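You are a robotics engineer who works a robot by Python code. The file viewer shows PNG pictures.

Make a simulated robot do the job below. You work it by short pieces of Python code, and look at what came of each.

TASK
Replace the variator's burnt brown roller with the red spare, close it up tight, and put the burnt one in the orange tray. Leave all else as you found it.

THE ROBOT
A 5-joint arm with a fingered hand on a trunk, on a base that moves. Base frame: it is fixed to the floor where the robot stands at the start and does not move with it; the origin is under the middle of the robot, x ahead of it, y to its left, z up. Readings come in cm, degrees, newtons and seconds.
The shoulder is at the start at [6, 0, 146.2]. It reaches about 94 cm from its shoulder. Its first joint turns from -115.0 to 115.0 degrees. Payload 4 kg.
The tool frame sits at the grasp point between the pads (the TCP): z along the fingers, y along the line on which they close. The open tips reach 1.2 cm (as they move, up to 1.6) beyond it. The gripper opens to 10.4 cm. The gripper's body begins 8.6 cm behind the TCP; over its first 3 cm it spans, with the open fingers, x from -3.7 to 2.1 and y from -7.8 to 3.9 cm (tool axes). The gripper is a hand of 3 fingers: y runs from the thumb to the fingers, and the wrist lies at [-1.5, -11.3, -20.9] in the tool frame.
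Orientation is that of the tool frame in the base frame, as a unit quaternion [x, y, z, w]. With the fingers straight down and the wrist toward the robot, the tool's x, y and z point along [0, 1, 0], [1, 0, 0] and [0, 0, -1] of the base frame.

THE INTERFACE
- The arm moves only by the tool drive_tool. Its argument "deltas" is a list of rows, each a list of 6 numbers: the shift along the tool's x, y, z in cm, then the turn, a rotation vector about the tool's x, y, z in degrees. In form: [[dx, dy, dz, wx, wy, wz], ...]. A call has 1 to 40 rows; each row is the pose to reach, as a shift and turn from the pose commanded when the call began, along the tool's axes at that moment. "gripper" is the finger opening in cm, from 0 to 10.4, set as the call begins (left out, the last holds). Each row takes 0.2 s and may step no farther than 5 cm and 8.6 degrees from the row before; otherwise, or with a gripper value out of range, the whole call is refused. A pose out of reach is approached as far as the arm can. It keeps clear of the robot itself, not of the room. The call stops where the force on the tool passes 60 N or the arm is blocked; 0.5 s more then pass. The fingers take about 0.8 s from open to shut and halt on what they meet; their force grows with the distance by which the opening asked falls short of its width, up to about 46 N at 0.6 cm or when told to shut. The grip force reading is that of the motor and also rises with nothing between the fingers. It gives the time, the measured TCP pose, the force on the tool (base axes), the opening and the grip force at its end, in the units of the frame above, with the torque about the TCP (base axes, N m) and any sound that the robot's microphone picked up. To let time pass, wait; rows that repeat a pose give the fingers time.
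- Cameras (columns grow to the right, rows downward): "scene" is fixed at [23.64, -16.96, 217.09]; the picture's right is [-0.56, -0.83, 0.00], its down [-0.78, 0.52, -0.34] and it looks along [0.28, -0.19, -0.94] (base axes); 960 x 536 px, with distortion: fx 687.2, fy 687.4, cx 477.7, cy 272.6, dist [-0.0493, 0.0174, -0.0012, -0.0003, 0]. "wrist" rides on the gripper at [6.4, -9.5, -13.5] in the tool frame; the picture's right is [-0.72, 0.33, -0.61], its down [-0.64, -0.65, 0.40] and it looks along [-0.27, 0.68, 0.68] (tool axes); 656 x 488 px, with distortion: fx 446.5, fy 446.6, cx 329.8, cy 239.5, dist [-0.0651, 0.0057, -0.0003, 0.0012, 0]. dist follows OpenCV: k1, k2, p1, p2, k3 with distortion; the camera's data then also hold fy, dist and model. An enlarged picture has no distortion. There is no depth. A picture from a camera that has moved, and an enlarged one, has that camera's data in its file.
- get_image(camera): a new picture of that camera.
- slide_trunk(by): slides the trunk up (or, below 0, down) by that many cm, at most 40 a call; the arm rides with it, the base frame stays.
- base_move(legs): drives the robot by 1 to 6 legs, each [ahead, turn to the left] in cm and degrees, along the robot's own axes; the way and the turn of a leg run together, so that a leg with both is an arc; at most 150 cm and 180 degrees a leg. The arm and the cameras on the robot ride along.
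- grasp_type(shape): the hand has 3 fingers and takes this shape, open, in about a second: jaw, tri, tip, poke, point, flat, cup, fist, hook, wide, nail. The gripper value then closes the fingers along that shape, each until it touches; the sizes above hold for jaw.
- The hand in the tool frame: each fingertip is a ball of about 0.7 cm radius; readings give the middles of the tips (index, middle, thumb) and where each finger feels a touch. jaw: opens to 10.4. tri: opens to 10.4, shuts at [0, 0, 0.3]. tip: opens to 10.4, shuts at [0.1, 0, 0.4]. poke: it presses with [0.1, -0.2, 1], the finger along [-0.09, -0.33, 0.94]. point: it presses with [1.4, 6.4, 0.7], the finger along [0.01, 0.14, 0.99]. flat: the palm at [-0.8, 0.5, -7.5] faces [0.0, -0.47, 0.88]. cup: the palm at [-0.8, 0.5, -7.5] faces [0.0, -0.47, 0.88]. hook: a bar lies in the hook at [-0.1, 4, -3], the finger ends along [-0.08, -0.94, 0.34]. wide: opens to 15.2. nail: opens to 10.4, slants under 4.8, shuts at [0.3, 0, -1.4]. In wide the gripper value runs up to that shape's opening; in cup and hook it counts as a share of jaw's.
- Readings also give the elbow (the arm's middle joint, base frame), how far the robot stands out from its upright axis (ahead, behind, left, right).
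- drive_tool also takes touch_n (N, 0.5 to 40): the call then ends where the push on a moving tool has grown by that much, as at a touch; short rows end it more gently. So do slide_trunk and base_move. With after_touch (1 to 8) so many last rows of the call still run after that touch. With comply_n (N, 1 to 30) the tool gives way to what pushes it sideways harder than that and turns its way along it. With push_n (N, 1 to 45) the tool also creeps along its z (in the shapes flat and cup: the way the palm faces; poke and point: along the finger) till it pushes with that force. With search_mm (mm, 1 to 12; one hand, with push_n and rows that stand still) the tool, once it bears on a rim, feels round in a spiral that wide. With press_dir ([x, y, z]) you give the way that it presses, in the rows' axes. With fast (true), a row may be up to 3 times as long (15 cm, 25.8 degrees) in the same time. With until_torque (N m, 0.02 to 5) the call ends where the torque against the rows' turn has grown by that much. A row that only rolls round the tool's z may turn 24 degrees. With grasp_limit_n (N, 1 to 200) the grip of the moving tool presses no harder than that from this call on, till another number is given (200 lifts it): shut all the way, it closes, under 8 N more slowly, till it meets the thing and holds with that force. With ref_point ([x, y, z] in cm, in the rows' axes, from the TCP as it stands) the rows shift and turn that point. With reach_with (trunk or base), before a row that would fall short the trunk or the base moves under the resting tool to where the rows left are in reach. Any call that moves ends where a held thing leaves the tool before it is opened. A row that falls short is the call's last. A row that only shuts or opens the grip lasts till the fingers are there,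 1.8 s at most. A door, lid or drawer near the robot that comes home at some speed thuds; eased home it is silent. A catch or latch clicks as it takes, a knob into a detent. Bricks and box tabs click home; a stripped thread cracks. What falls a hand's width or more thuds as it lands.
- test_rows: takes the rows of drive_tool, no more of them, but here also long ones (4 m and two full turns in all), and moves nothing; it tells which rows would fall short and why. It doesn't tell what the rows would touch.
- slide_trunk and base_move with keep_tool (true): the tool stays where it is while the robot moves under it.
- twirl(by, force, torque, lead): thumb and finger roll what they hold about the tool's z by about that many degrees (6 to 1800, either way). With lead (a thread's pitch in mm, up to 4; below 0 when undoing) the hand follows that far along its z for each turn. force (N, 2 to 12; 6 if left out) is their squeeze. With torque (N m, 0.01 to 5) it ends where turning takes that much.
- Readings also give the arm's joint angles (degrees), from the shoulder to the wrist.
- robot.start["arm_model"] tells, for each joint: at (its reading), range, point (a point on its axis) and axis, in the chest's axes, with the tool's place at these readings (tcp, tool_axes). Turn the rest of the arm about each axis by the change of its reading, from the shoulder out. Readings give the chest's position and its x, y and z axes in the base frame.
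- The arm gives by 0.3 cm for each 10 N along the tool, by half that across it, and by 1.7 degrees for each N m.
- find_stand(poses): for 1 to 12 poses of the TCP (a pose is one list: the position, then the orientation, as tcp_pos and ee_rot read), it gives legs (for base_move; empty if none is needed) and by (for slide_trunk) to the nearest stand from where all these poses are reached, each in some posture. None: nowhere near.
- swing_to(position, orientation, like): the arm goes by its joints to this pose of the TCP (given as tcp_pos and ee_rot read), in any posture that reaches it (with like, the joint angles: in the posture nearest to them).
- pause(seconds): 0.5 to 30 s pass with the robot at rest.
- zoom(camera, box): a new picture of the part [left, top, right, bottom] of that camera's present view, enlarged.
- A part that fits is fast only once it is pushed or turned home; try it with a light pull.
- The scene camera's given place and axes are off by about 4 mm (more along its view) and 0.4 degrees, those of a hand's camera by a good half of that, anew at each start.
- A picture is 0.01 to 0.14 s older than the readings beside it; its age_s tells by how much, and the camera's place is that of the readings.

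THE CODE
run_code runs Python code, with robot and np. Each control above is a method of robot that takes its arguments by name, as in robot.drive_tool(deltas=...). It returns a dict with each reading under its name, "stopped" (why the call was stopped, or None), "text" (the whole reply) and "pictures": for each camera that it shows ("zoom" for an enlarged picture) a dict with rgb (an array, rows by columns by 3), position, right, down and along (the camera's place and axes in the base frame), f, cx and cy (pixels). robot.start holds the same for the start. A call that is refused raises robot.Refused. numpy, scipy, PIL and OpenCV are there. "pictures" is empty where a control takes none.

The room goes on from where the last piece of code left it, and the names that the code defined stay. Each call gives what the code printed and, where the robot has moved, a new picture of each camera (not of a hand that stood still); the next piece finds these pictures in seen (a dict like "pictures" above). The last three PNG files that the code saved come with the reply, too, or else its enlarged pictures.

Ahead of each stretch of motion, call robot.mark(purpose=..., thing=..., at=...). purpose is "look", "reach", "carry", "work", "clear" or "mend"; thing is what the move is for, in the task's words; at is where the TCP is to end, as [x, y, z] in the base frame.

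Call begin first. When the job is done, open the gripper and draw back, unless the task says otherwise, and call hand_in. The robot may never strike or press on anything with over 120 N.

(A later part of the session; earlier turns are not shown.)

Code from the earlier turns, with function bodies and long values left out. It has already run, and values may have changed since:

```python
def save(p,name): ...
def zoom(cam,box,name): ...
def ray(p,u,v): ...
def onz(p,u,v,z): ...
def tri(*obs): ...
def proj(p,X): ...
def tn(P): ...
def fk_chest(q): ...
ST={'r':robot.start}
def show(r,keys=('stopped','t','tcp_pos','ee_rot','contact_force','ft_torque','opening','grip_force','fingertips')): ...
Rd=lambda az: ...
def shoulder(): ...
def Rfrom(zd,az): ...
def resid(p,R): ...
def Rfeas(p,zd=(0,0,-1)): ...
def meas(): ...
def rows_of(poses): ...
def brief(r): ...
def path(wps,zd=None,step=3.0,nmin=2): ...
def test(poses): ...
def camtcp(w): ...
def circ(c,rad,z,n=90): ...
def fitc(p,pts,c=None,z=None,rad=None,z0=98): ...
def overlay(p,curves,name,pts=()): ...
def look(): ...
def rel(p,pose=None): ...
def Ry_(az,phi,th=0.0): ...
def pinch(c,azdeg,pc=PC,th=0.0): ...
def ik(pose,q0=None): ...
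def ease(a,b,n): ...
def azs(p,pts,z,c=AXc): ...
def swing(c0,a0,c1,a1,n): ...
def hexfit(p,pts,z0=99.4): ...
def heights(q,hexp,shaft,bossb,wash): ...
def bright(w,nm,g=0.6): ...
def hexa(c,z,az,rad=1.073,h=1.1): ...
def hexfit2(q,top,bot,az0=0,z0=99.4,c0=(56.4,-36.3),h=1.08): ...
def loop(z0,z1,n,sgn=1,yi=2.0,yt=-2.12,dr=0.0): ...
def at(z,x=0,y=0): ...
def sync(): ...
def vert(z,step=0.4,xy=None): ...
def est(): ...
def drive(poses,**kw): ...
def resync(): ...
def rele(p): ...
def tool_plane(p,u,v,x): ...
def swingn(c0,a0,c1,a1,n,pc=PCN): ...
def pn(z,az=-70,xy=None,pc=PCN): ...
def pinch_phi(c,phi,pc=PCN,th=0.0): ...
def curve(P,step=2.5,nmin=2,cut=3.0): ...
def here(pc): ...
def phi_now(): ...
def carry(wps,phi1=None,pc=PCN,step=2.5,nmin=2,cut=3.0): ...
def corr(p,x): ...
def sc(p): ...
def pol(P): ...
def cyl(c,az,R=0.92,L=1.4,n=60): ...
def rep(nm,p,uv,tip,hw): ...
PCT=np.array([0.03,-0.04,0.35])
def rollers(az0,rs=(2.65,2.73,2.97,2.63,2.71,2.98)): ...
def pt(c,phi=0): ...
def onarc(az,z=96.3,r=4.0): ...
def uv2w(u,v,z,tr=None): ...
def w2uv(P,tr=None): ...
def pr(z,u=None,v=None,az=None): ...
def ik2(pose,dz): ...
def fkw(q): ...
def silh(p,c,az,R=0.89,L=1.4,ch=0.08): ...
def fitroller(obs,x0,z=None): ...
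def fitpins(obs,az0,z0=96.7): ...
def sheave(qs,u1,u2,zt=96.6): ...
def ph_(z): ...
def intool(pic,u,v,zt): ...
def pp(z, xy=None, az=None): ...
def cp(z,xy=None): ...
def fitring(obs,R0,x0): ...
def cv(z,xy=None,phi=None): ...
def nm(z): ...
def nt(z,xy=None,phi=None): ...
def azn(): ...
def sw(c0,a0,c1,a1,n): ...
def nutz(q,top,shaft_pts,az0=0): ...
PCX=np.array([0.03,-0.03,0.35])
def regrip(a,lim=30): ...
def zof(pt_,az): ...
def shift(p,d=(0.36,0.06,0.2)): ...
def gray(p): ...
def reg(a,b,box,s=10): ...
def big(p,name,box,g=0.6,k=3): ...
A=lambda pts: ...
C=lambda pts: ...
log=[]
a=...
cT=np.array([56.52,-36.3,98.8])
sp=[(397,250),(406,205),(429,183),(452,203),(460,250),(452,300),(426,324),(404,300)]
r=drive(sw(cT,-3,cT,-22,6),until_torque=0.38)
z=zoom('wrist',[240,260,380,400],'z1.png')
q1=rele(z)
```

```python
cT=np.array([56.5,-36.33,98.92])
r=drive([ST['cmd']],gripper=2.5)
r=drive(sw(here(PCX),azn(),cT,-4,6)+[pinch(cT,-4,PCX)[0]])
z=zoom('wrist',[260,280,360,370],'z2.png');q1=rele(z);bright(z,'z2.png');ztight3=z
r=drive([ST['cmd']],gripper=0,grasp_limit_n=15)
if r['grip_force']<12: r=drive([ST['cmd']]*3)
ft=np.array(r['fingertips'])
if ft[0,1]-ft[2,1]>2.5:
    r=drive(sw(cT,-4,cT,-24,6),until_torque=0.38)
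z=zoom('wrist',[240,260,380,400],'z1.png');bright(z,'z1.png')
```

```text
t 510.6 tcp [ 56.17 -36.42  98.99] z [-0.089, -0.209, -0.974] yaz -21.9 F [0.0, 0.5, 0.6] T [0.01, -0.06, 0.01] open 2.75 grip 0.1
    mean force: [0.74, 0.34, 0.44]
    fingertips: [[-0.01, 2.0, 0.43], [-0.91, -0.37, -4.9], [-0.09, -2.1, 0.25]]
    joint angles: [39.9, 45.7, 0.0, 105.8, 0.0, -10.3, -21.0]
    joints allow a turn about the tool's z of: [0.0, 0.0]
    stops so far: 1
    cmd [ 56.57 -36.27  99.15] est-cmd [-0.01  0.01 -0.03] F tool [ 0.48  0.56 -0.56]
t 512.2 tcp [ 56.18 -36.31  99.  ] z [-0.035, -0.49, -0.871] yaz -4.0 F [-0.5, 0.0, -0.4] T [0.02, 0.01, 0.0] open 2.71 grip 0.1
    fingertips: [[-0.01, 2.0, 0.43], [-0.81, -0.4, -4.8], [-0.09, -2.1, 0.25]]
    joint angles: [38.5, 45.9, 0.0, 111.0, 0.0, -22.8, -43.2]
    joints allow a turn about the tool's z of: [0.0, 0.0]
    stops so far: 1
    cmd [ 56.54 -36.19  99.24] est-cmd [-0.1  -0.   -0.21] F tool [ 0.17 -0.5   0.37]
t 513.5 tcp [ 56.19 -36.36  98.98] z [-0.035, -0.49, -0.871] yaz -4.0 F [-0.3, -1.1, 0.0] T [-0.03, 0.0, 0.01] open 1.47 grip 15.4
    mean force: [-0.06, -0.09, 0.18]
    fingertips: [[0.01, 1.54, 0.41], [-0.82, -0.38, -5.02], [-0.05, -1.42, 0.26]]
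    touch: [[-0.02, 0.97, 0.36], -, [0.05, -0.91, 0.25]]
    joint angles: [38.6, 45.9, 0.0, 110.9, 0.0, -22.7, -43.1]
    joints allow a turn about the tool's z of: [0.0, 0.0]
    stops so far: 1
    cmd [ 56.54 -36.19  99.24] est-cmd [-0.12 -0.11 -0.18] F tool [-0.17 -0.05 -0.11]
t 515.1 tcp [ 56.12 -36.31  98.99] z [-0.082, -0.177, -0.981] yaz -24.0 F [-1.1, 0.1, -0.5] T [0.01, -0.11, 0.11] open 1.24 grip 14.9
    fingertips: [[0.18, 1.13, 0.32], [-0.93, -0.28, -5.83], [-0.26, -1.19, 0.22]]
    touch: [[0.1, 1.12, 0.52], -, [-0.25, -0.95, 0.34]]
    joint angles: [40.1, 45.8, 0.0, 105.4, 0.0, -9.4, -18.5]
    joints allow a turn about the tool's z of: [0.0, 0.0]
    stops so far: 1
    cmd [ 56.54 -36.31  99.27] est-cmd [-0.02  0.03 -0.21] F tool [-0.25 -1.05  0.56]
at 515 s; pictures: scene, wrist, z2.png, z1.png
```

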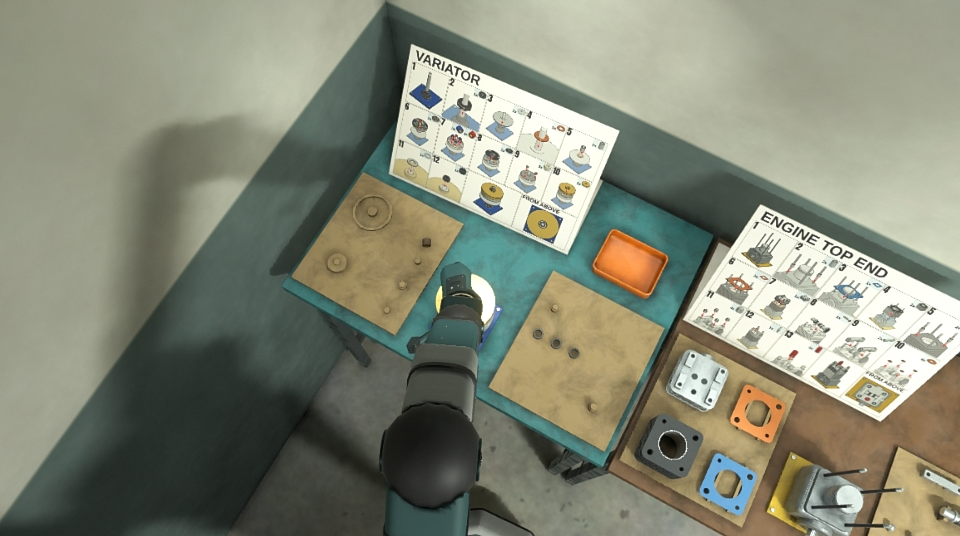

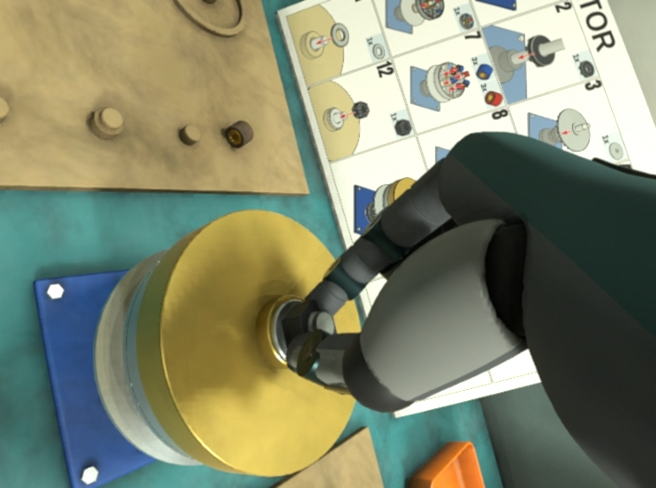

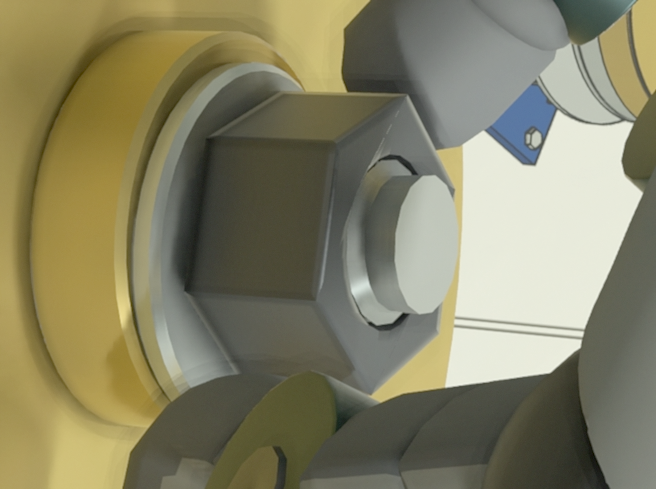

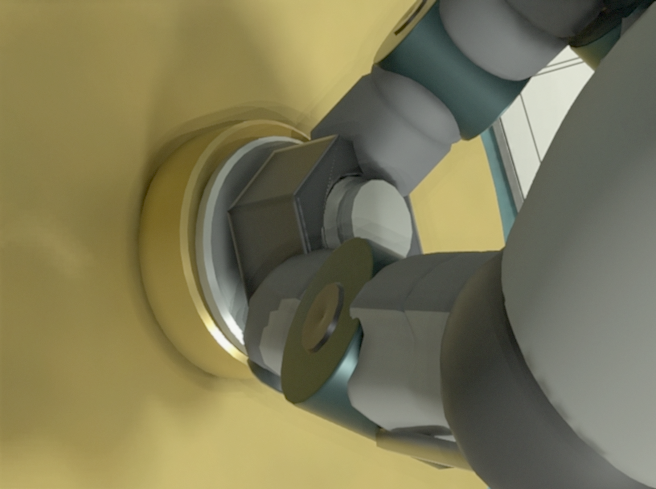

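```python
a=-24;log=[]
for b in (-38,-50,-62):
    r=drive(sw(cT,a,cT,b,4),until_torque=0.3);a=b
    ft=np.array(r['fingertips']);log.append((b,r['ft_torque'][2],ft[0].tolist(),ft[2].tolist()))
    if r['stopped'] or r['ft_torque'][2]>0.3 or r['ft_torque'][2]<0.08: break
print(log)
z=zoom('wrist',[240,260,380,400],'z1.png');q1=rele(z);bright(z,'z1.png')
```

```text
t 516.2 tcp [ 56.26 -36.33  99.16] z [-0.012, -0.021, -1.0] yaz -37.7 F [1.1, 2.8, 2.1] T [0.01, -0.04, 0.12] open 1.01 grip 15.0
    fingertips: [[0.22, 1.0, 0.39], [-0.93, -0.28, -5.83], [-0.44, -1.14, 0.16]]
    touch: [[0.08, 0.97, 0.56], -, [-0.26, -0.9, 0.18]]
    joint angles: [41.1, 45.7, 0.0, 104.9, 0.0, -7.9, -2.5]
    joints allow a turn about the tool's z of: [0.0, 0.0]
    stops so far: 1
    cmd [ 56.51 -36.37  99.27] est-cmd [0.13 0.01 0.02] F tool [ 2.83 -0.86 -2.17]
t 517.5 tcp [ 56.25 -36.33  99.16] z [0.098, 0.076, -0.992] yaz -50.0 F [3.7, 2.8, 2.0] T [-0.03, 0.01, 0.22] open 1.03 grip 15.1
    fingertips: [[0.22, 1.0, 0.39], [-0.93, -0.28, -5.83], [-0.6, -0.99, 0.13]]
    touch: [[0.19, 0.98, 0.42], -, [-0.46, -0.9, 0.2]]
    joint angles: [42.0, 45.7, 0.0, 106.1, 0.0, -9.5, 11.7]
    joints allow a turn about the tool's z of: [0.0, 0.0]
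    stops so far: 1
    cmd [ 56.46 -36.4   99.26] est-cmd [ 0.05  0.04 -0.05] F tool [ 4.85  0.23 -1.41]
t 518.7 tcp [ 56.21 -36.26  99.17] z [0.248, 0.132, -0.96] yaz -61.7 F [3.0, 2.8, 2.8] T [-0.01, 0.01, 0.35] open 0.79 grip 14.7
    fingertips: [[0.18, 1.09, 0.36], [-0.93, -0.28, -5.83], [-0.7, -1.02, 0.21]]
    touch: [[0.08, 1.14, 0.32], -, [-0.6, -0.93, 0.26]]
    joint angles: [42.5, 45.6, 0.0, 108.8, 0.0, -14.6, 26.1]
    joints allow a turn about the tool's z of: [0.0, 0.0]
    stops so far: 1
    cmd [ 56.4  -36.42  99.25] est-cmd [0.24 0.2  0.08] F tool [ 4.59 -1.06 -1.56]
[(-38, 0.12, [0.22, 1.0, 0.39], [-0.44, -1.14, 0.16]), (-50, 0.22, [0.22, 1.0, 0.39], [-0.6, -0.99, 0.13]), (-62, 0.35, [0.18, 1.09, 0.36], [-0.7, -1.02, 0.21])]
at 519 s; pictures: scene, wrist, z1.png
```

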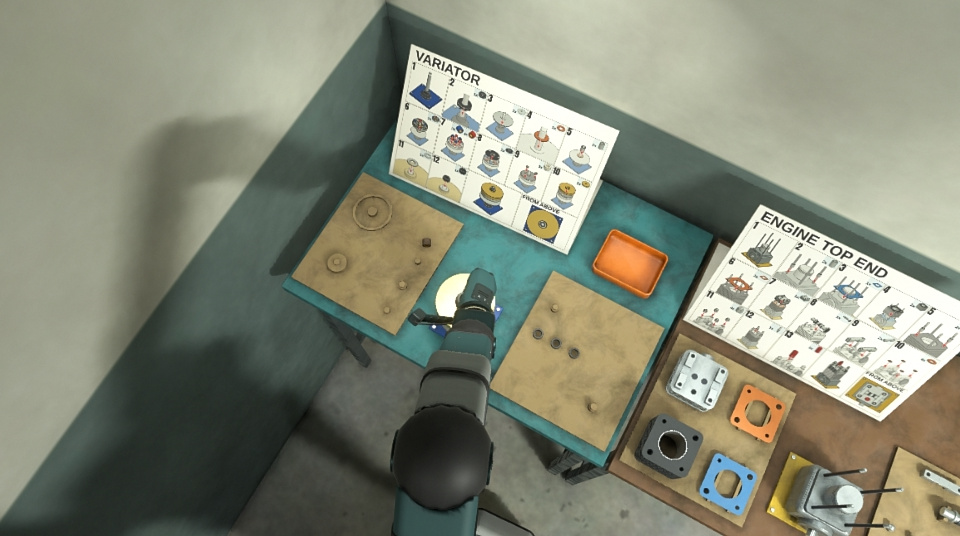

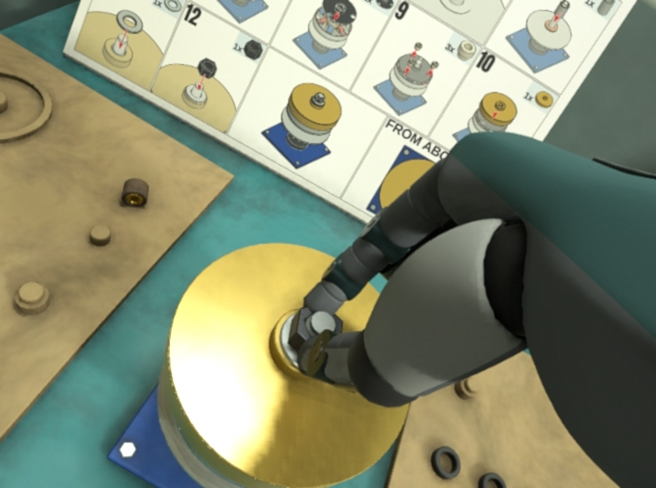

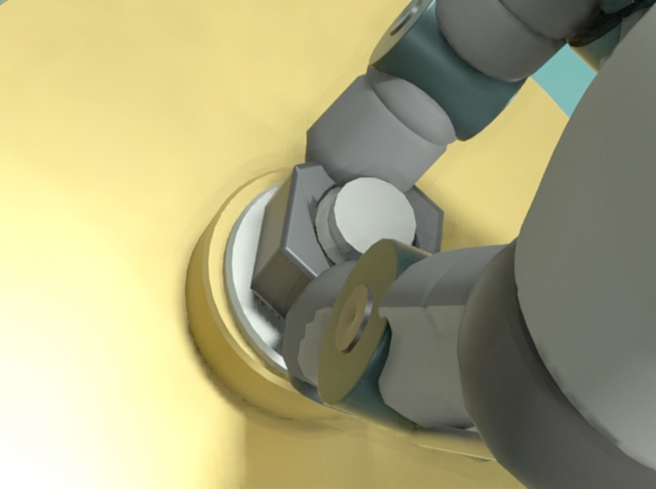

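```python
x=nutz(q1,[(296,166),(281,249),(443,211)],[(334,213),(343,188),(370,177),(398,187),(415,215),(411,240),(342,240)])
r=robot.pause(seconds=0.5);ST['r']=r;brief(r)
```

```text
shaft [ 56.49 -36.39] e 0.037 nut top z 99.28 corner az 12.7 err 1.0
t 519.2 tcp [ 56.16 -36.31  99.12] z [0.252, 0.132, -0.958] yaz -61.9 F [3.3, 2.1, 2.1] T [0.02, 0.02, 0.25] open 0.8 grip 15.0
    mean force: [2.4, 2.23, 1.74]
    fingertips: [[0.18, 1.09, 0.36], [-0.93, -0.28, -5.83], [-0.51, -0.94, 0.23]]
    touch: [[0.01, 1.1, 0.28], -, [-0.37, -0.89, 0.25]]
    joint angles: [42.6, 45.7, 0.0, 108.8, 0.0, -14.7, 26.1]
    stops so far: 1
at 519 s; pictures: scene, wrist
```

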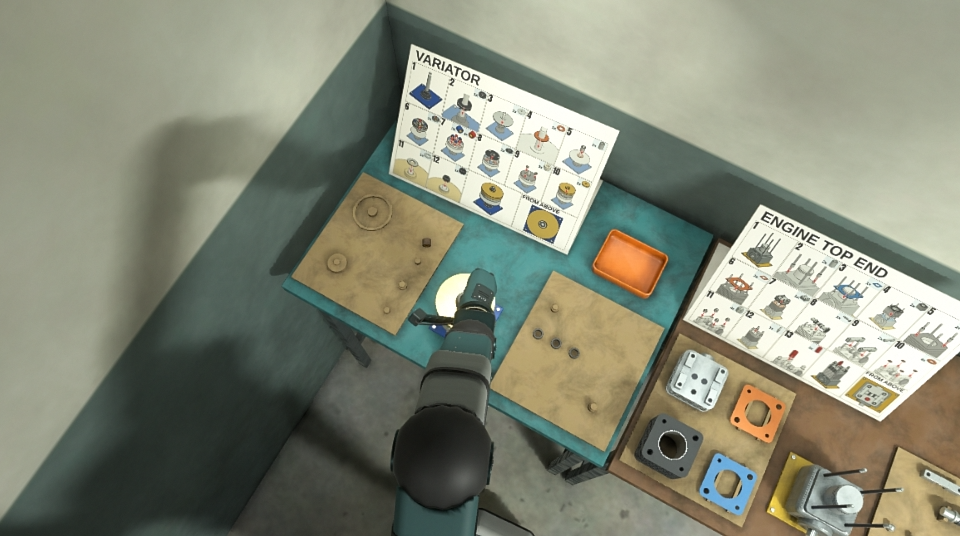

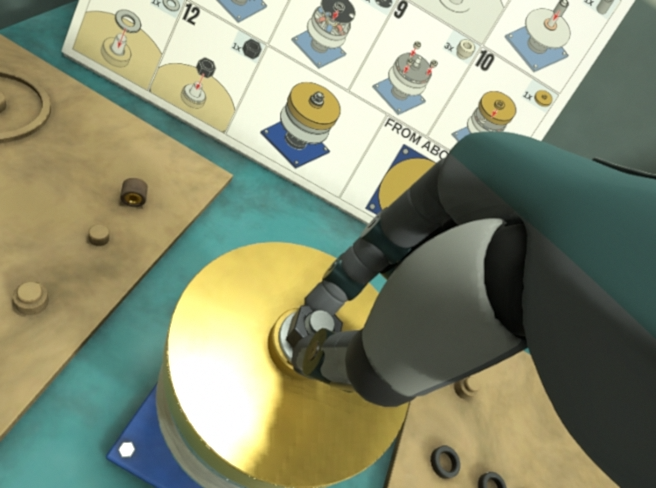

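```python
z=zoom('wrist',[240,260,380,400],'z2.png');qA=rele(z);bright(z,'z2.png')
r=drive(sw(cT,-62,cT,-73,4)+[pinch(cT,-73,PCX)[0]]*3,until_torque=0.18)
z=zoom('wrist',[240,260,380,400],'z1.png');q1=rele(z);bright(z,'z1.png')
```

```text
t 520.7 tcp [ 55.54 -36.43  99.08] z [0.434, 0.133, -0.891] yaz -73.2 F [-10.2, -2.9, 3.5] T [-0.01, 0.08, 0.15] open 0.83 grip 15.2
    mean force: [-9.66, -3.23, 2.49]
    fingertips: [[0.07, 1.17, 0.37], [-0.93, -0.28, -5.83], [-0.09, -0.99, 0.23]]
    touch: [[0.01, 1.0, 0.52], -, [-0.14, -0.99, 0.5]]
    joint angles: [43.5, 46.3, 0.0, 112.9, 0.0, -23.7, 40.2]
    joints allow a turn about the tool's z of: [0.0, 0.0]
    stops so far: 1
    cmd [ 56.33 -36.41  99.22] est-cmd [-0.25  0.02 -0.08] F tool [-7.94  0.26 -6.84]
at 521 s; pictures: scene, wrist, z2.png, z1.png
```

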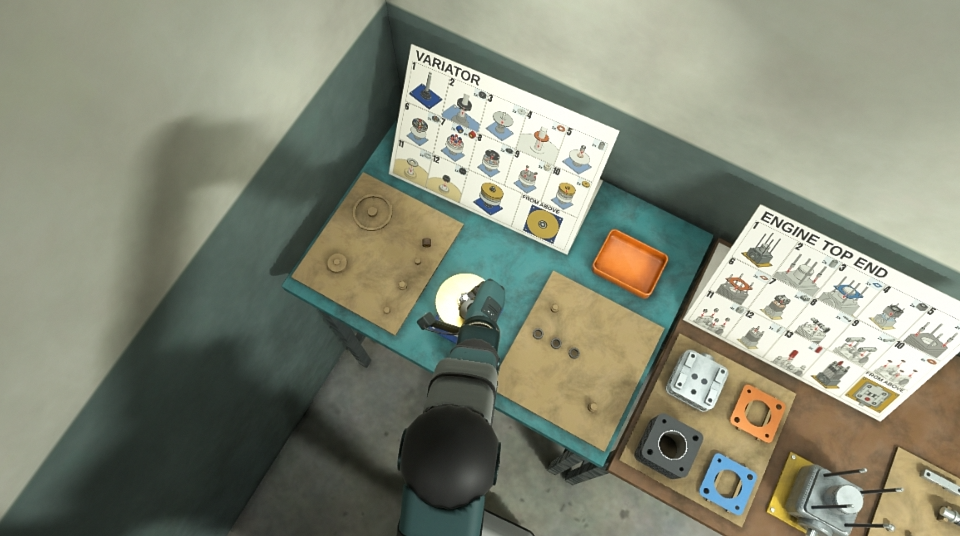

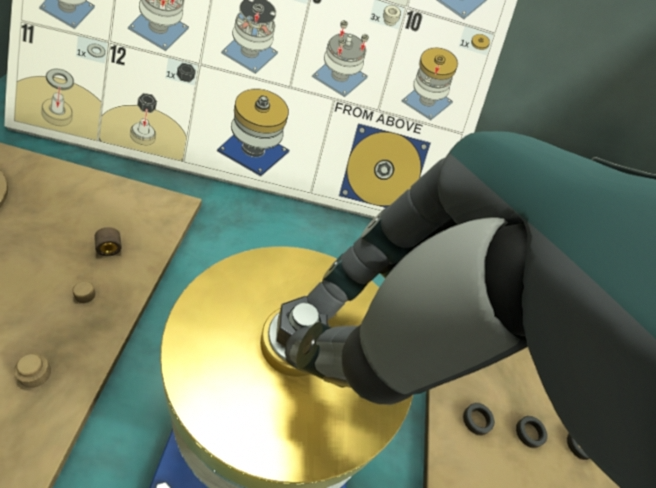

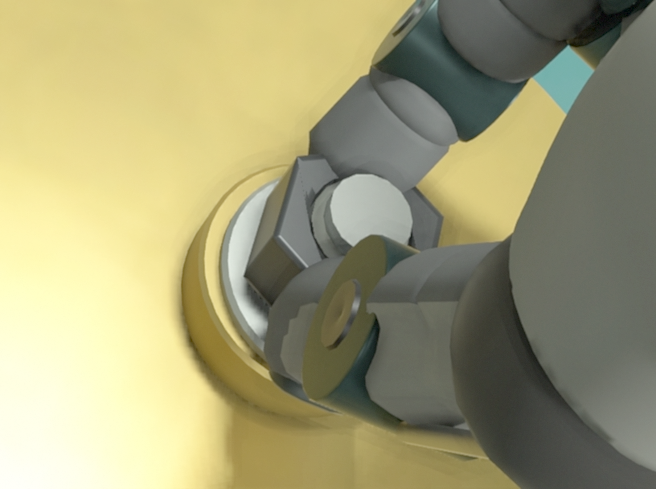

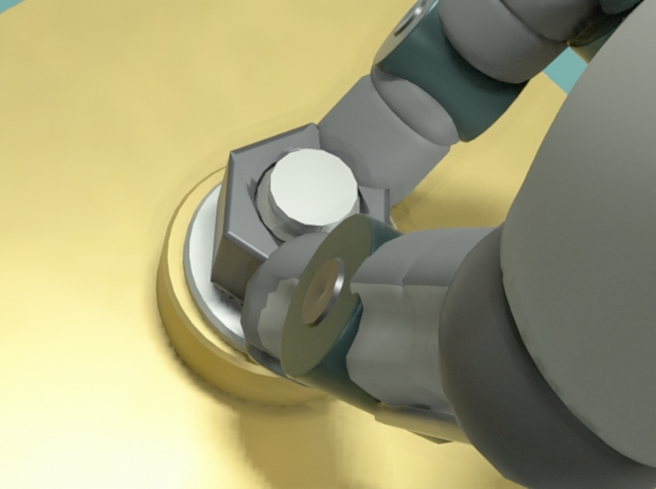

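```python
x=nutz(qA,[(297,156),(275,236),(443,216)],[(330,210),(339,185),(366,174),(394,184),(412,213),(407,238),(338,237)])
x=nutz(q1,[(314,124),(230,152),(222,234),(390,189)],[(270,187),(278,162),(305,148),(337,157),(358,188),(353,212),(280,212)])
r=drive([ST['cmd']],gripper=2.8)
z=zoom('wrist',[260,270,370,370],'z1.png');q1=rele(z);bright(z,'z1.png')
```

```text
shaft [ 56.45 -36.39] e 0.035 nut top z 99.30 corner az 6.8 err 0.7
shaft [ 56.53 -36.22] e 0.024 nut top z 99.16 corner az 2.5 err 6.6
t 522.6 tcp [ 55.79 -36.51  99.03] z [0.435, 0.13, -0.891] yaz -73.1 F [-0.3, -0.3, 0.1] T [-0.01, -0.01, 0.03] open 3.27 grip 0.1
    mean force: [-2.42, -0.97, -0.02]
    fingertips: [[-0.07, 2.25, 0.34], [-0.9, -0.36, -4.98], [-0.01, -2.22, 0.31]]
    joint angles: [43.5, 46.4, 0.0, 112.9, 0.0, -24.0, 40.2]
    joints allow a turn about the tool's z of: [0.0, 0.0]
    stops so far: 1
    cmd [ 56.33 -36.41  99.22] est-cmd [-0.22 -0.01 -0.1 ] F tool [-2.32  0.22 -1.16]
at 523 s; pictures: scene, wrist, z1.png
```

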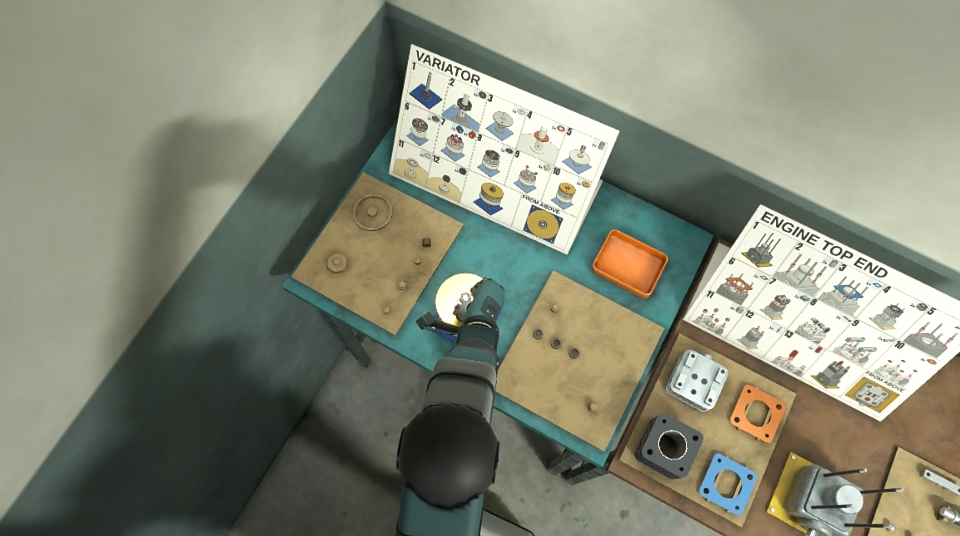

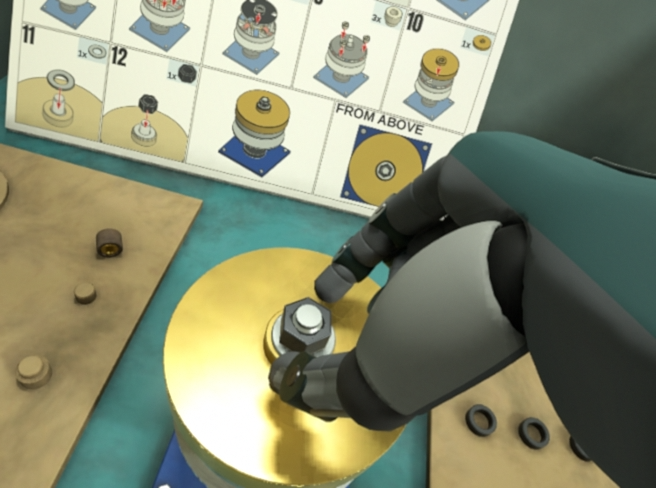

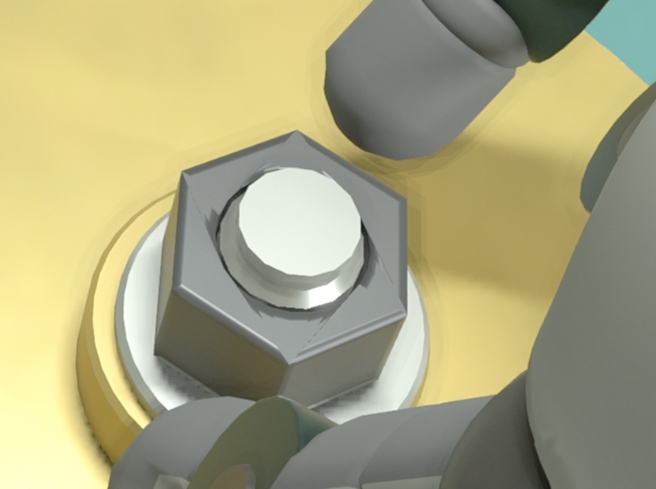

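```python
x=nutz(q1,[(297,130),(181,173),(174,288),(288,365),(406,315),(406,197)],[(239,220),(249,186),(287,167),(335,178),(361,215),(352,256),(312,276),(263,261)])
cT=np.array([56.5,-36.33,98.92])
a=-21
r=drive(sw(here(PCX),azn(),cT,a,12)+[pinch(cT,a,PCX)[0]],gripper=2.6)
r=drive([ST['cmd']],gripper=0,grasp_limit_n=16)
if r['grip_force']<12: r=drive([ST['cmd']]*3)
log=[]
for b,n in ((-55,10),(-66,4),(-75,4)):
    r=drive(sw(cT,a,cT,b,n)+[pinch(cT,b,PCX)[0]],until_torque=0.45);a=b
    ft=np.array(r['fingertips']);Tz=r['ft_torque'][2];log.append((b,Tz,ft[0].tolist(),ft[2].tolist()))
    if r['stopped'] or Tz>0.4 or (len(log)>1 and Tz<log[-2][1]-0.08): break
print(log)
z=zoom('wrist',[240,260,380,400],'z1.png');q1=rele(z);bright(z,'z1.png')
```

```text
shaft [ 56.43 -36.29] e 0.013 nut top z 99.26 corner az 6.8 err 1.8
t 525.4 tcp [ 56.24 -36.35  99.09] z [-0.085, -0.223, -0.971] yaz -20.9 F [0.3, -0.8, -0.5] T [0.0, -0.01, -0.03] open 2.4 grip 0.1
    fingertips: [[0.07, 2.0, 0.33], [-0.96, -0.23, -4.83], [0.0, -2.04, 0.23]]
    joint angles: [39.9, 45.7, 0.0, 105.8, 0.0, -10.6, -22.1]
    joints allow a turn about the tool's z of: [0.0, 0.0]
    stops so far: 1
    cmd [ 56.55 -36.29  99.27] est-cmd [ 0.05 -0.09 -0.09] F tool [-0.5   0.57  0.64]
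t 526.7 tcp [ 56.25 -36.56  98.99] z [-0.082, -0.22, -0.972] yaz -20.9 F [-1.2, -2.3, -0.2] T [-0.07, -0.06, -0.09] open 1.14 grip 16.3
    mean force: [-0.24, -0.48, 0.27]
    fingertips: [[0.25, 1.1, 0.46], [-0.88, -0.31, -5.37], [0.1, -1.31, 0.15]]
    touch: [[0.42, 0.98, 0.82], -, [0.08, -0.94, 0.32]]
    joint angles: [39.9, 45.7, 0.0, 105.8, 0.0, -10.7, -22.1]
    joints allow a turn about the tool's z of: [0.0, 0.0]
    stops so far: 1
    cmd [ 56.55 -36.29  99.27] est-cmd [ 0.08 -0.11 -0.07] F tool [-0.58 -0.05 -0.14]
t 529.4 tcp [ 56.18 -36.54  99.04] z [0.151, 0.102, -0.983] yaz -54.8 F [1.8, -1.1, 0.3] T [-0.1, -0.03, 0.14] open 1.17 grip 16.4
    fingertips: [[0.47, 1.04, 0.28], [-0.86, -0.14, -5.84], [-0.41, -1.19, 0.23]]
    touch: [[0.28, 0.92, 0.5], -, [-0.31, -1.0, 0.17]]
    joint angles: [42.4, 45.8, 0.0, 107.0, 0.0, -11.4, 17.4]
    joints allow a turn about the tool's z of: [0.0, 0.0]
    stops so far: 1
    cmd [ 56.44 -36.41  99.26] est-cmd [ 0.03 -0.06 -0.11] F tool [ 0.88  1.93 -0.14]
t 531.2 tcp [ 56.14 -36.37  98.94] z [0.307, 0.139, -0.942] yaz -65.6 F [2.9, 1.1, 0.8] T [0.02, 0.04, 0.25] open 1.13 grip 15.8
    fingertips: [[0.45, 0.97, 0.37], [-0.86, -0.14, -5.84], [-0.41, -1.19, 0.23]]
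    touch: [[0.38, 1.0, 0.43], -, [-0.25, -1.03, 0.28]]
    joint angles: [43.0, 45.9, 0.0, 109.9, 0.0, -17.0, 30.8]
    joints allow a turn about the tool's z of: [0.0, 0.0]
    stops so far: 1
    cmd [ 56.38 -36.42  99.24] est-cmd [-0.01  0.02 -0.1 ] F tool [3.18 0.17 0.31]
t 532.7 tcp [ 56.57 -36.84  99.08] z [0.472, 0.12, -0.873] yaz -74.8 F [16.8, -3.2, 1.0] T [-0.01, -0.09, 0.04] open 0.78 grip 16.1
    fingertips: [[0.21, 0.49, 0.21], [-0.86, -0.14, -5.84], [0.94, 0.42, -0.28]]
    touch: [[0.08, 0.51, 0.32], -, [0.47, 0.18, 0.3]]
    joint angles: [43.4, 47.0, 0.0, 112.5, 0.0, -25.7, 42.7]
    joints allow a turn about the tool's z of: [0.0, 0.0]
    stops so far: 1
    cmd [ 56.32 -36.41  99.21] est-cmd [ 0.41 -0.33  0.09] F tool [13.92  7.44  6.66]
[(-55, 0.14, [0.47, 1.04, 0.28], [-0.41, -1.19, 0.23]), (-66, 0.25, [0.45, 0.97, 0.37], [-0.41, -1.19, 0.23]), (-75, 0.04, [0.21, 0.49, 0.21], [0.94, 0.42, -0.28])]
at 533 s; pictures: scene, wrist, z1.png
```

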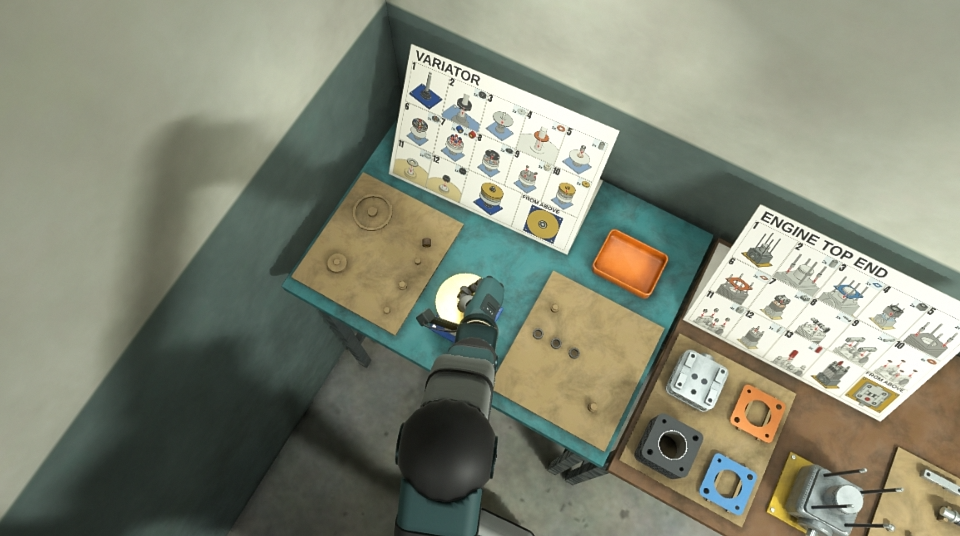

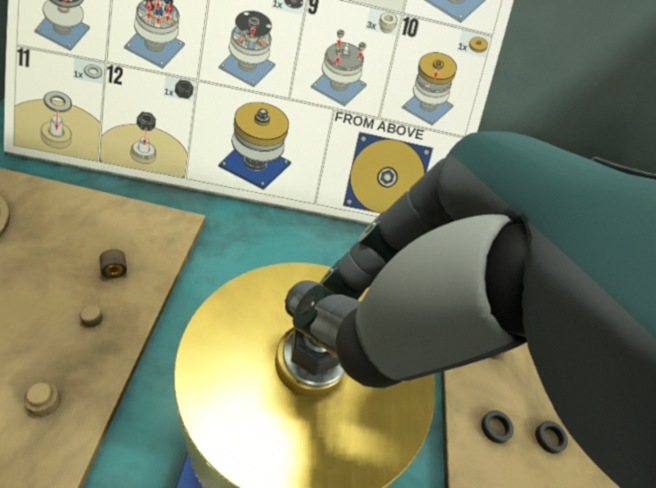

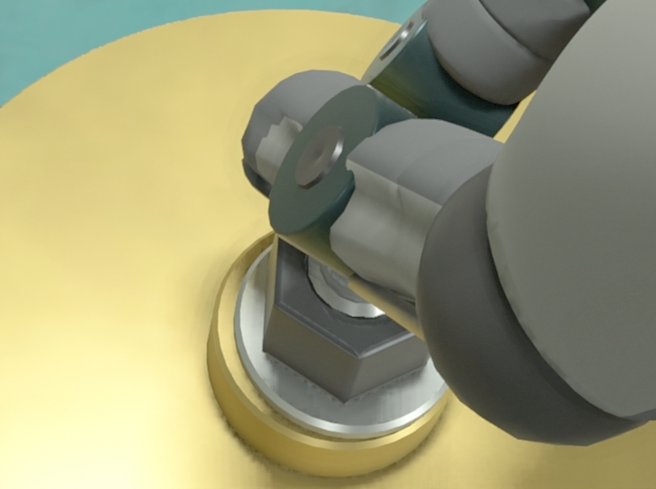

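```python
robot.mark(purpose='clear',thing='nut',at=(ST['cmd'][0]+[0,0,2.5]).tolist())
c=here(PCX)
r=drive([pinch(c+[0,0,dz],-75,PCX)[0] for dz in (0.15,0.4,0.7,1.0,1.4,1.8)],gripper=3.0)
z=zoom('wrist',[240,280,370,400],'z1.png');q1=rele(z);bright(z,'z1.png')
```

```text
t 534.9 tcp [ 55.94 -36.49 100.75] z [0.471, 0.126, -0.873] yaz -75.0 F [-0.2, -0.1, 0.4] T [0.01, 0.02, 0.02] open 2.97 grip 0.0
    fingertips: [[0.0, 2.21, 0.42], [-0.83, -0.35, -4.75], [-0.03, -2.41, 0.3]]
    joint angles: [43.5, 44.1, 0.0, 114.2, 0.0, -24.1, 42.8]
    joints allow a turn about the tool's z of: [0.0, 0.0]
    stops so far: 1
    cmd [ 56.32 -36.41 101.01] est-cmd [-0.04 -0.06 -0.12] F tool [ 0.    0.04 -0.46]
at 535 s; pictures: scene, wrist, z1.png
```

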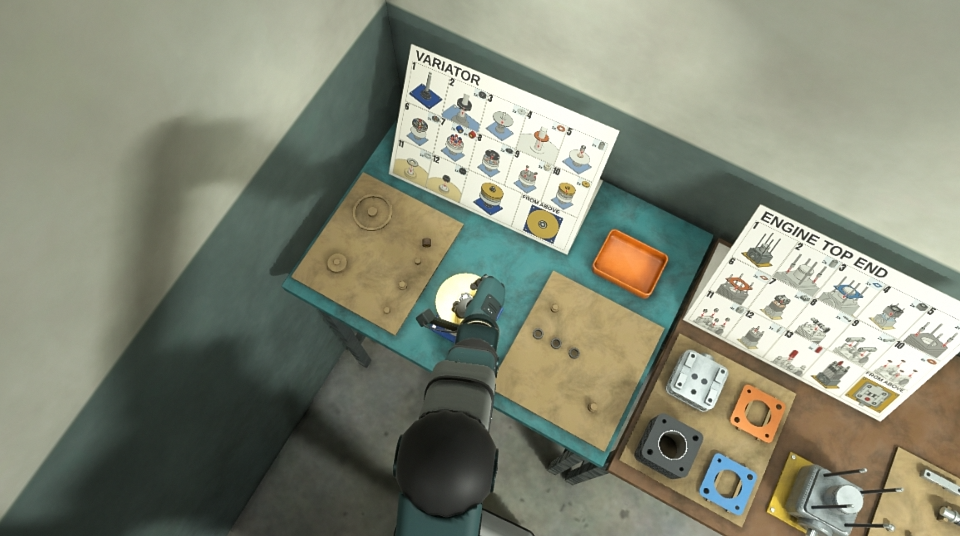

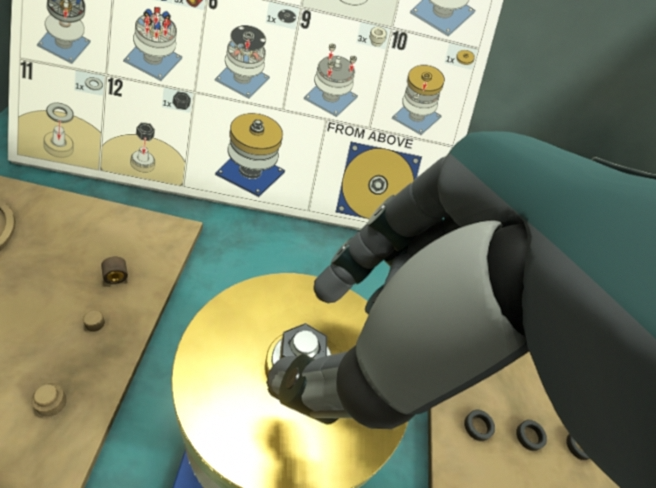

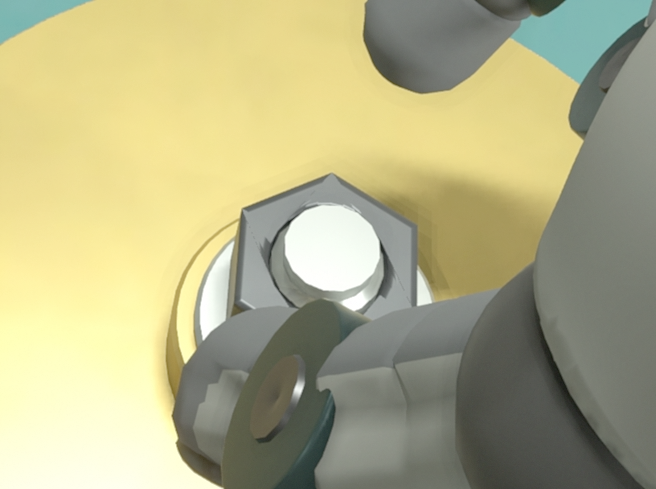

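```python
x=nutz(q1,[(331,173),(243,208),(237,302),(417,225)],[(284,247),(292,220),(322,205),(360,213),(381,245),(373,277),(342,292),(303,280)])
```

```text
shaft [ 56.4  -36.34] e 0.02 nut top z 99.29 corner az 4.9 err 1.3
at 535 s; pictures: none, as the robot has not moved
```

```python
s=robot.get_image(camera='scene')['pictures']['scene'];qs=sc(s)
print('card bottom',onz(qs,389,172,85.2),onz(qs,568,253,85.2))
zt=zoom('scene',[580,218,682,310],'z1.png')
zr=zoom('scene',[411,229,441,256],'z2.png')
zw=zoom('wrist',[85,245,145,295],'z3.png')
```

```text
card bottom [ 93.32 -40.68  85.2 ] [ 56.58 -61.67  85.2 ]
at 535 s; pictures: z1.png, z2.png, z3.png
```

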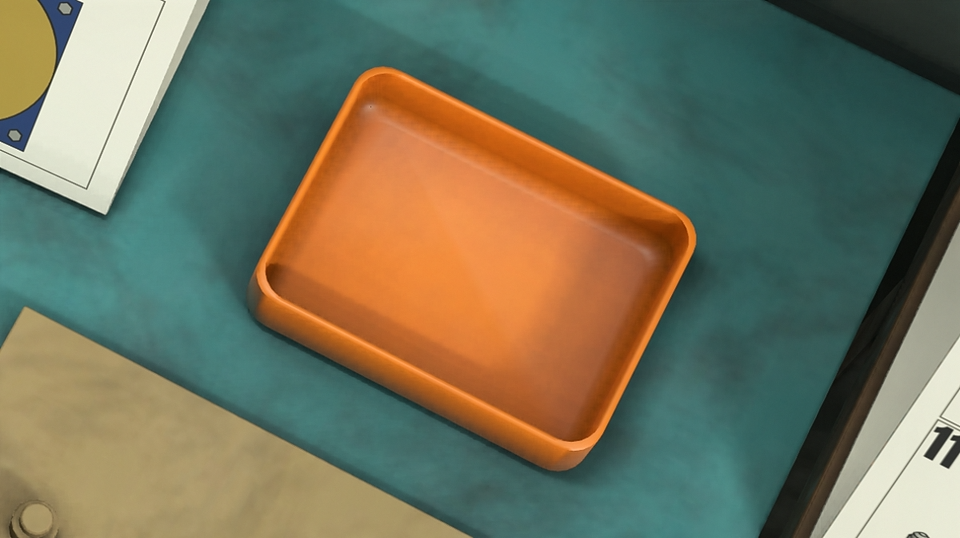

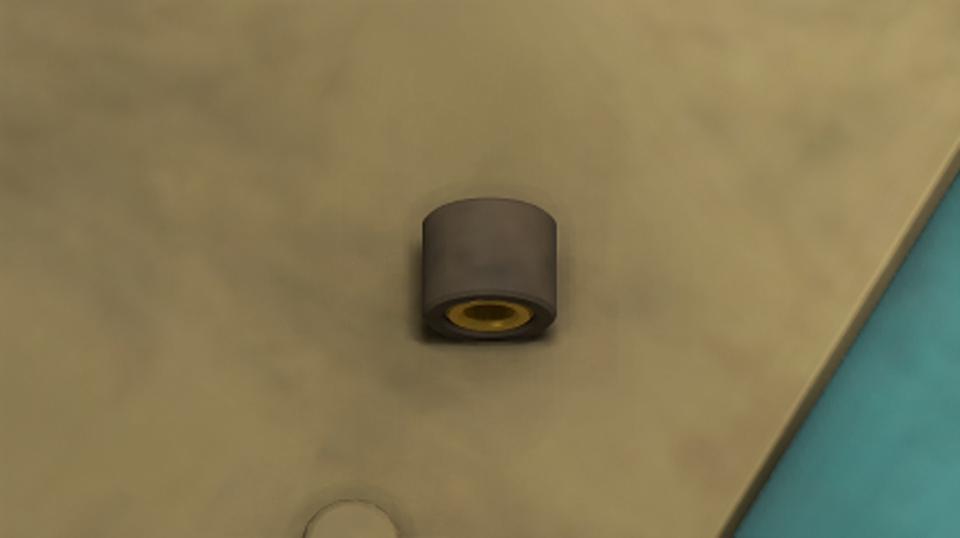

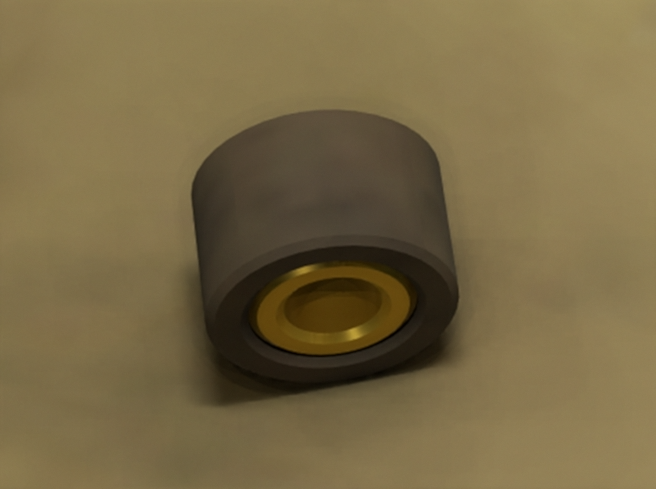

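```python
qr,qw,qt_=sc(zr),rele(zw),sc(zt)
ps=[(423,222),(445,203),(490,197),(535,205),(556,224),(557,312),(535,335),(490,341),(445,334),(423,310)]
pw=[(192,190),(215,147),(270,118),(330,109),(395,120),(436,155),(458,295),(440,335),(385,368),(315,381),(245,368),(207,330)]
print(fitroller([(qr,ps,1.0)],[74.3,-38.3,-32.5],z=86.93),fitroller([(qw,pw,1.0)],[74.3,-38.3,-32.5],z=86.93))
print(fitroller([(qr,ps,1.0),(qw,pw,0.6)],[74.3,-38.3,-32.5,86.93]))
print('tray rim',[np.round(onz(qt_,u,v,88),1) for u,v in [(375,66),(698,225),(590,455),(252,285)]])
```

```text
(array([ 74.19, -38.33, -32.28]), np.float64(1.8)) (array([ 73.98, -38.38, -32.81]), np.float64(2.3))
(array([ 74.25, -38.45, -34.01,  86.6 ]), np.float64(8.7))
tray rim [array([ 54.9, -71.6,  88. ]), array([ 43.9, -77.2,  88. ]), array([ 39.4, -68.8,  88. ]), array([ 50.8, -63. ,  88. ])]
at 535 s; pictures: none, as the robot has not moved
```

```python
BP=np.array([74.2,-38.35]);BAZ=-32.5
ps_,phb=pinch([BP[0],BP[1],90],BAZ,PCT);print(phb)
robot.mark(purpose='reach',thing='burnt roller',at=pinch([BP[0],BP[1],87.25],BAZ,PCT)[0][0].tolist())
g=here(PCT)
P=carry([[g[0],g[1],102.2],[67,-37.5,101],[BP[0],BP[1],96],[BP[0],BP[1],90.0]],phi1=phb,pc=PCT,step=2.4,cut=2.5)
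for p,R in P: c=p+R@PCT;print(np.round(c,1),pol(c)[0],end=' | ')
r=drive(P,gripper=2.2)
z=zoom('wrist',[210,280,340,410],'z1.png');q1=rele(z);bright(z,'z1.png')
zs=zoom('scene',[432,270,498,338],'z3.png')
```

```text
0.09770514816436375
[ 56.5 -36.3 101. ] 0.03 | [ 56.8 -36.4 101.7] 0.32 | [ 58.  -36.5 101.9] 1.55 | [ 59.6 -36.7 101.8] 3.18 | [ 61.5 -36.9 101.6] 5.1 | [ 63.7 -37.1 101.3] 7.23 | [ 65.9 -37.4 100.8] 9.47 | [ 68.1 -37.6  99.9] 11.69 | [ 70.2 -37.9  98.8] 13.78 | [ 72.  -38.1  97.4] 15.61 | [ 73.4 -38.3  95.8] 17.0 | [ 74.  -38.3  94. ] 17.68 | [ 74.2 -38.3  92.4] 17.82 | [ 74.2 -38.4  91.1] 17.84 | [ 74.2 -38.4  90.3] 17.84 | [ 74.2 -38.4  90. ] 17.84 | t 538.5 tcp [ 73.77 -38.57  90.11] z [-0.004, 0.003, -1.0] yaz -32.5 F [-0.4, -0.2, 0.3] T [0.02, -0.03, 0.03] open 2.32 grip 0.1
    fingertips: [[-0.01, 1.75, 0.36], [-0.83, -0.35, -4.75], [-0.02, -1.87, 0.29]]
    joint angles: [33.9, 78.2, 0.0, 52.7, 0.0, 12.4, 0.0]
    joints allow a turn about the tool's z of: [0.0, 0.0]
    stops so far: 1
    cmd [ 74.22 -38.4   90.35] est-cmd [-0.2  -0.07 -0.23] F tool [-0.38 -0.23 -0.3 ]
at 538 s; pictures: scene, wrist, z1.png, z3.png
```

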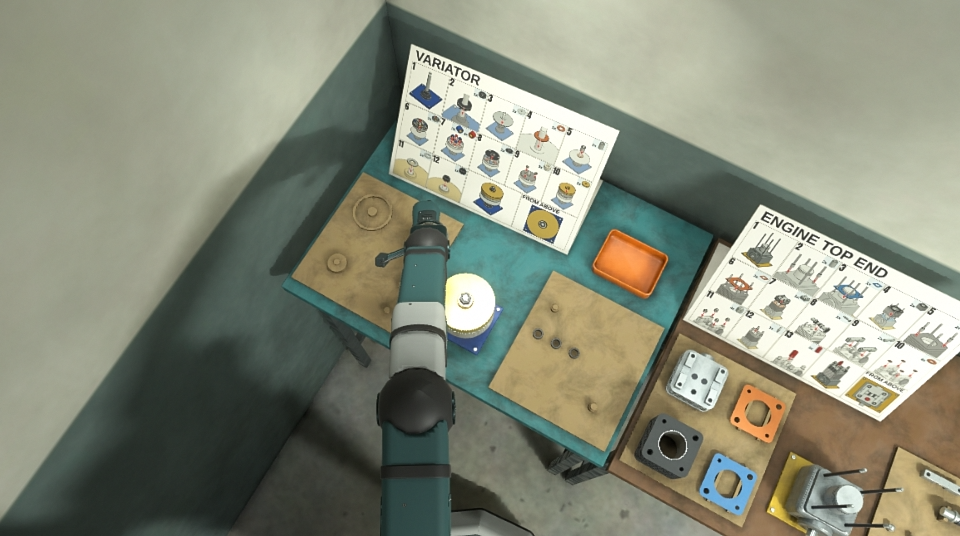

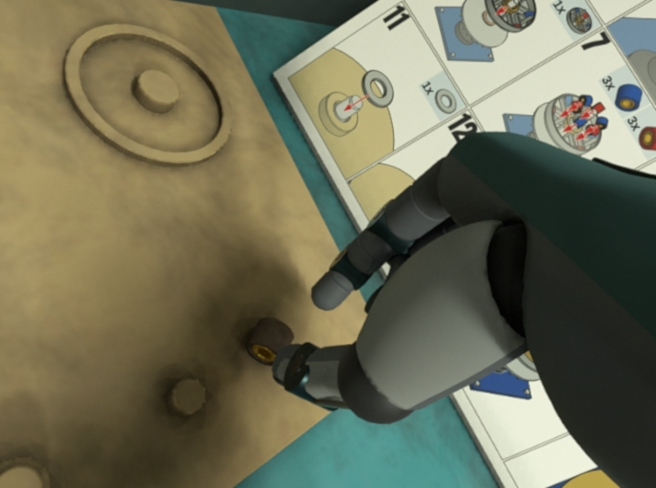

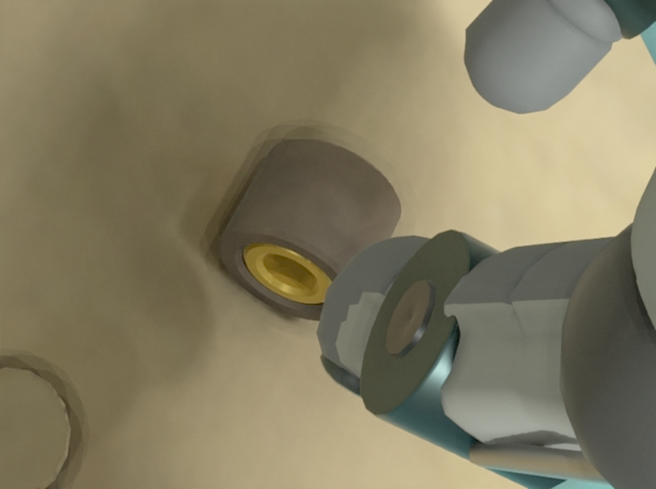

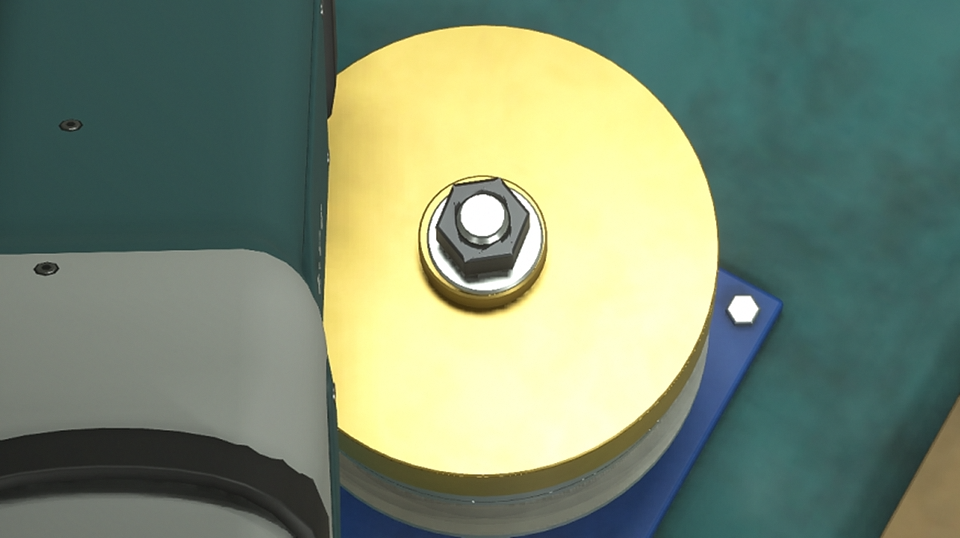

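```python
pw=[(220,250),(225,228),(262,162),(283,143),(315,139),(355,154),(388,182),(401,210),(396,232),(232,278),(265,303),(305,319)]
x,e=fitroller([(q1,pw,1.0)],[74.2,-38.3,-32.5],z=86.93);print(x,e)
off=ST['cmd'][0]-est()[0];print(off)
BP=x[:2]+0.7*off[:2];print(BP)
def bp(z): return pinch([BP[0],BP[1],z],x[2],PCT)[0]
r=drive([bp(zz) for zz in (89.6,89.0,88.4,87.9,87.55,87.38,87.3)],touch_n=3)
z=zoom('wrist',[240,270,380,400],'z1.png');q1=rele(z);bright(z,'z1.png')
```

```text
[ 74.1  -38.34 -33.49] 1.8
[0.2  0.07 0.23]
[ 74.24 -38.29]
t 540.1 tcp [ 73.86 -38.61  87.5 ] z [0.004, 0.014, -1.0] yaz -33.3 F [0.0, -0.7, -0.4] T [-0.02, -0.01, -0.01] open 2.32 grip 0.0
    fingertips: [[-0.01, 1.75, 0.36], [-0.83, -0.35, -4.75], [-0.02, -1.87, 0.29]]
    joint angles: [33.9, 82.5, 0.0, 48.6, 0.0, 12.2, 1.1]
    joints allow a turn about the tool's z of: [0.0, 0.0]
    stops so far: 1
    cmd [ 74.25 -38.34  87.65] est-cmd [-0.11 -0.13 -0.17] F tool [-0.59  0.39  0.39]
at 540 s; pictures: scene, wrist, z1.png
```

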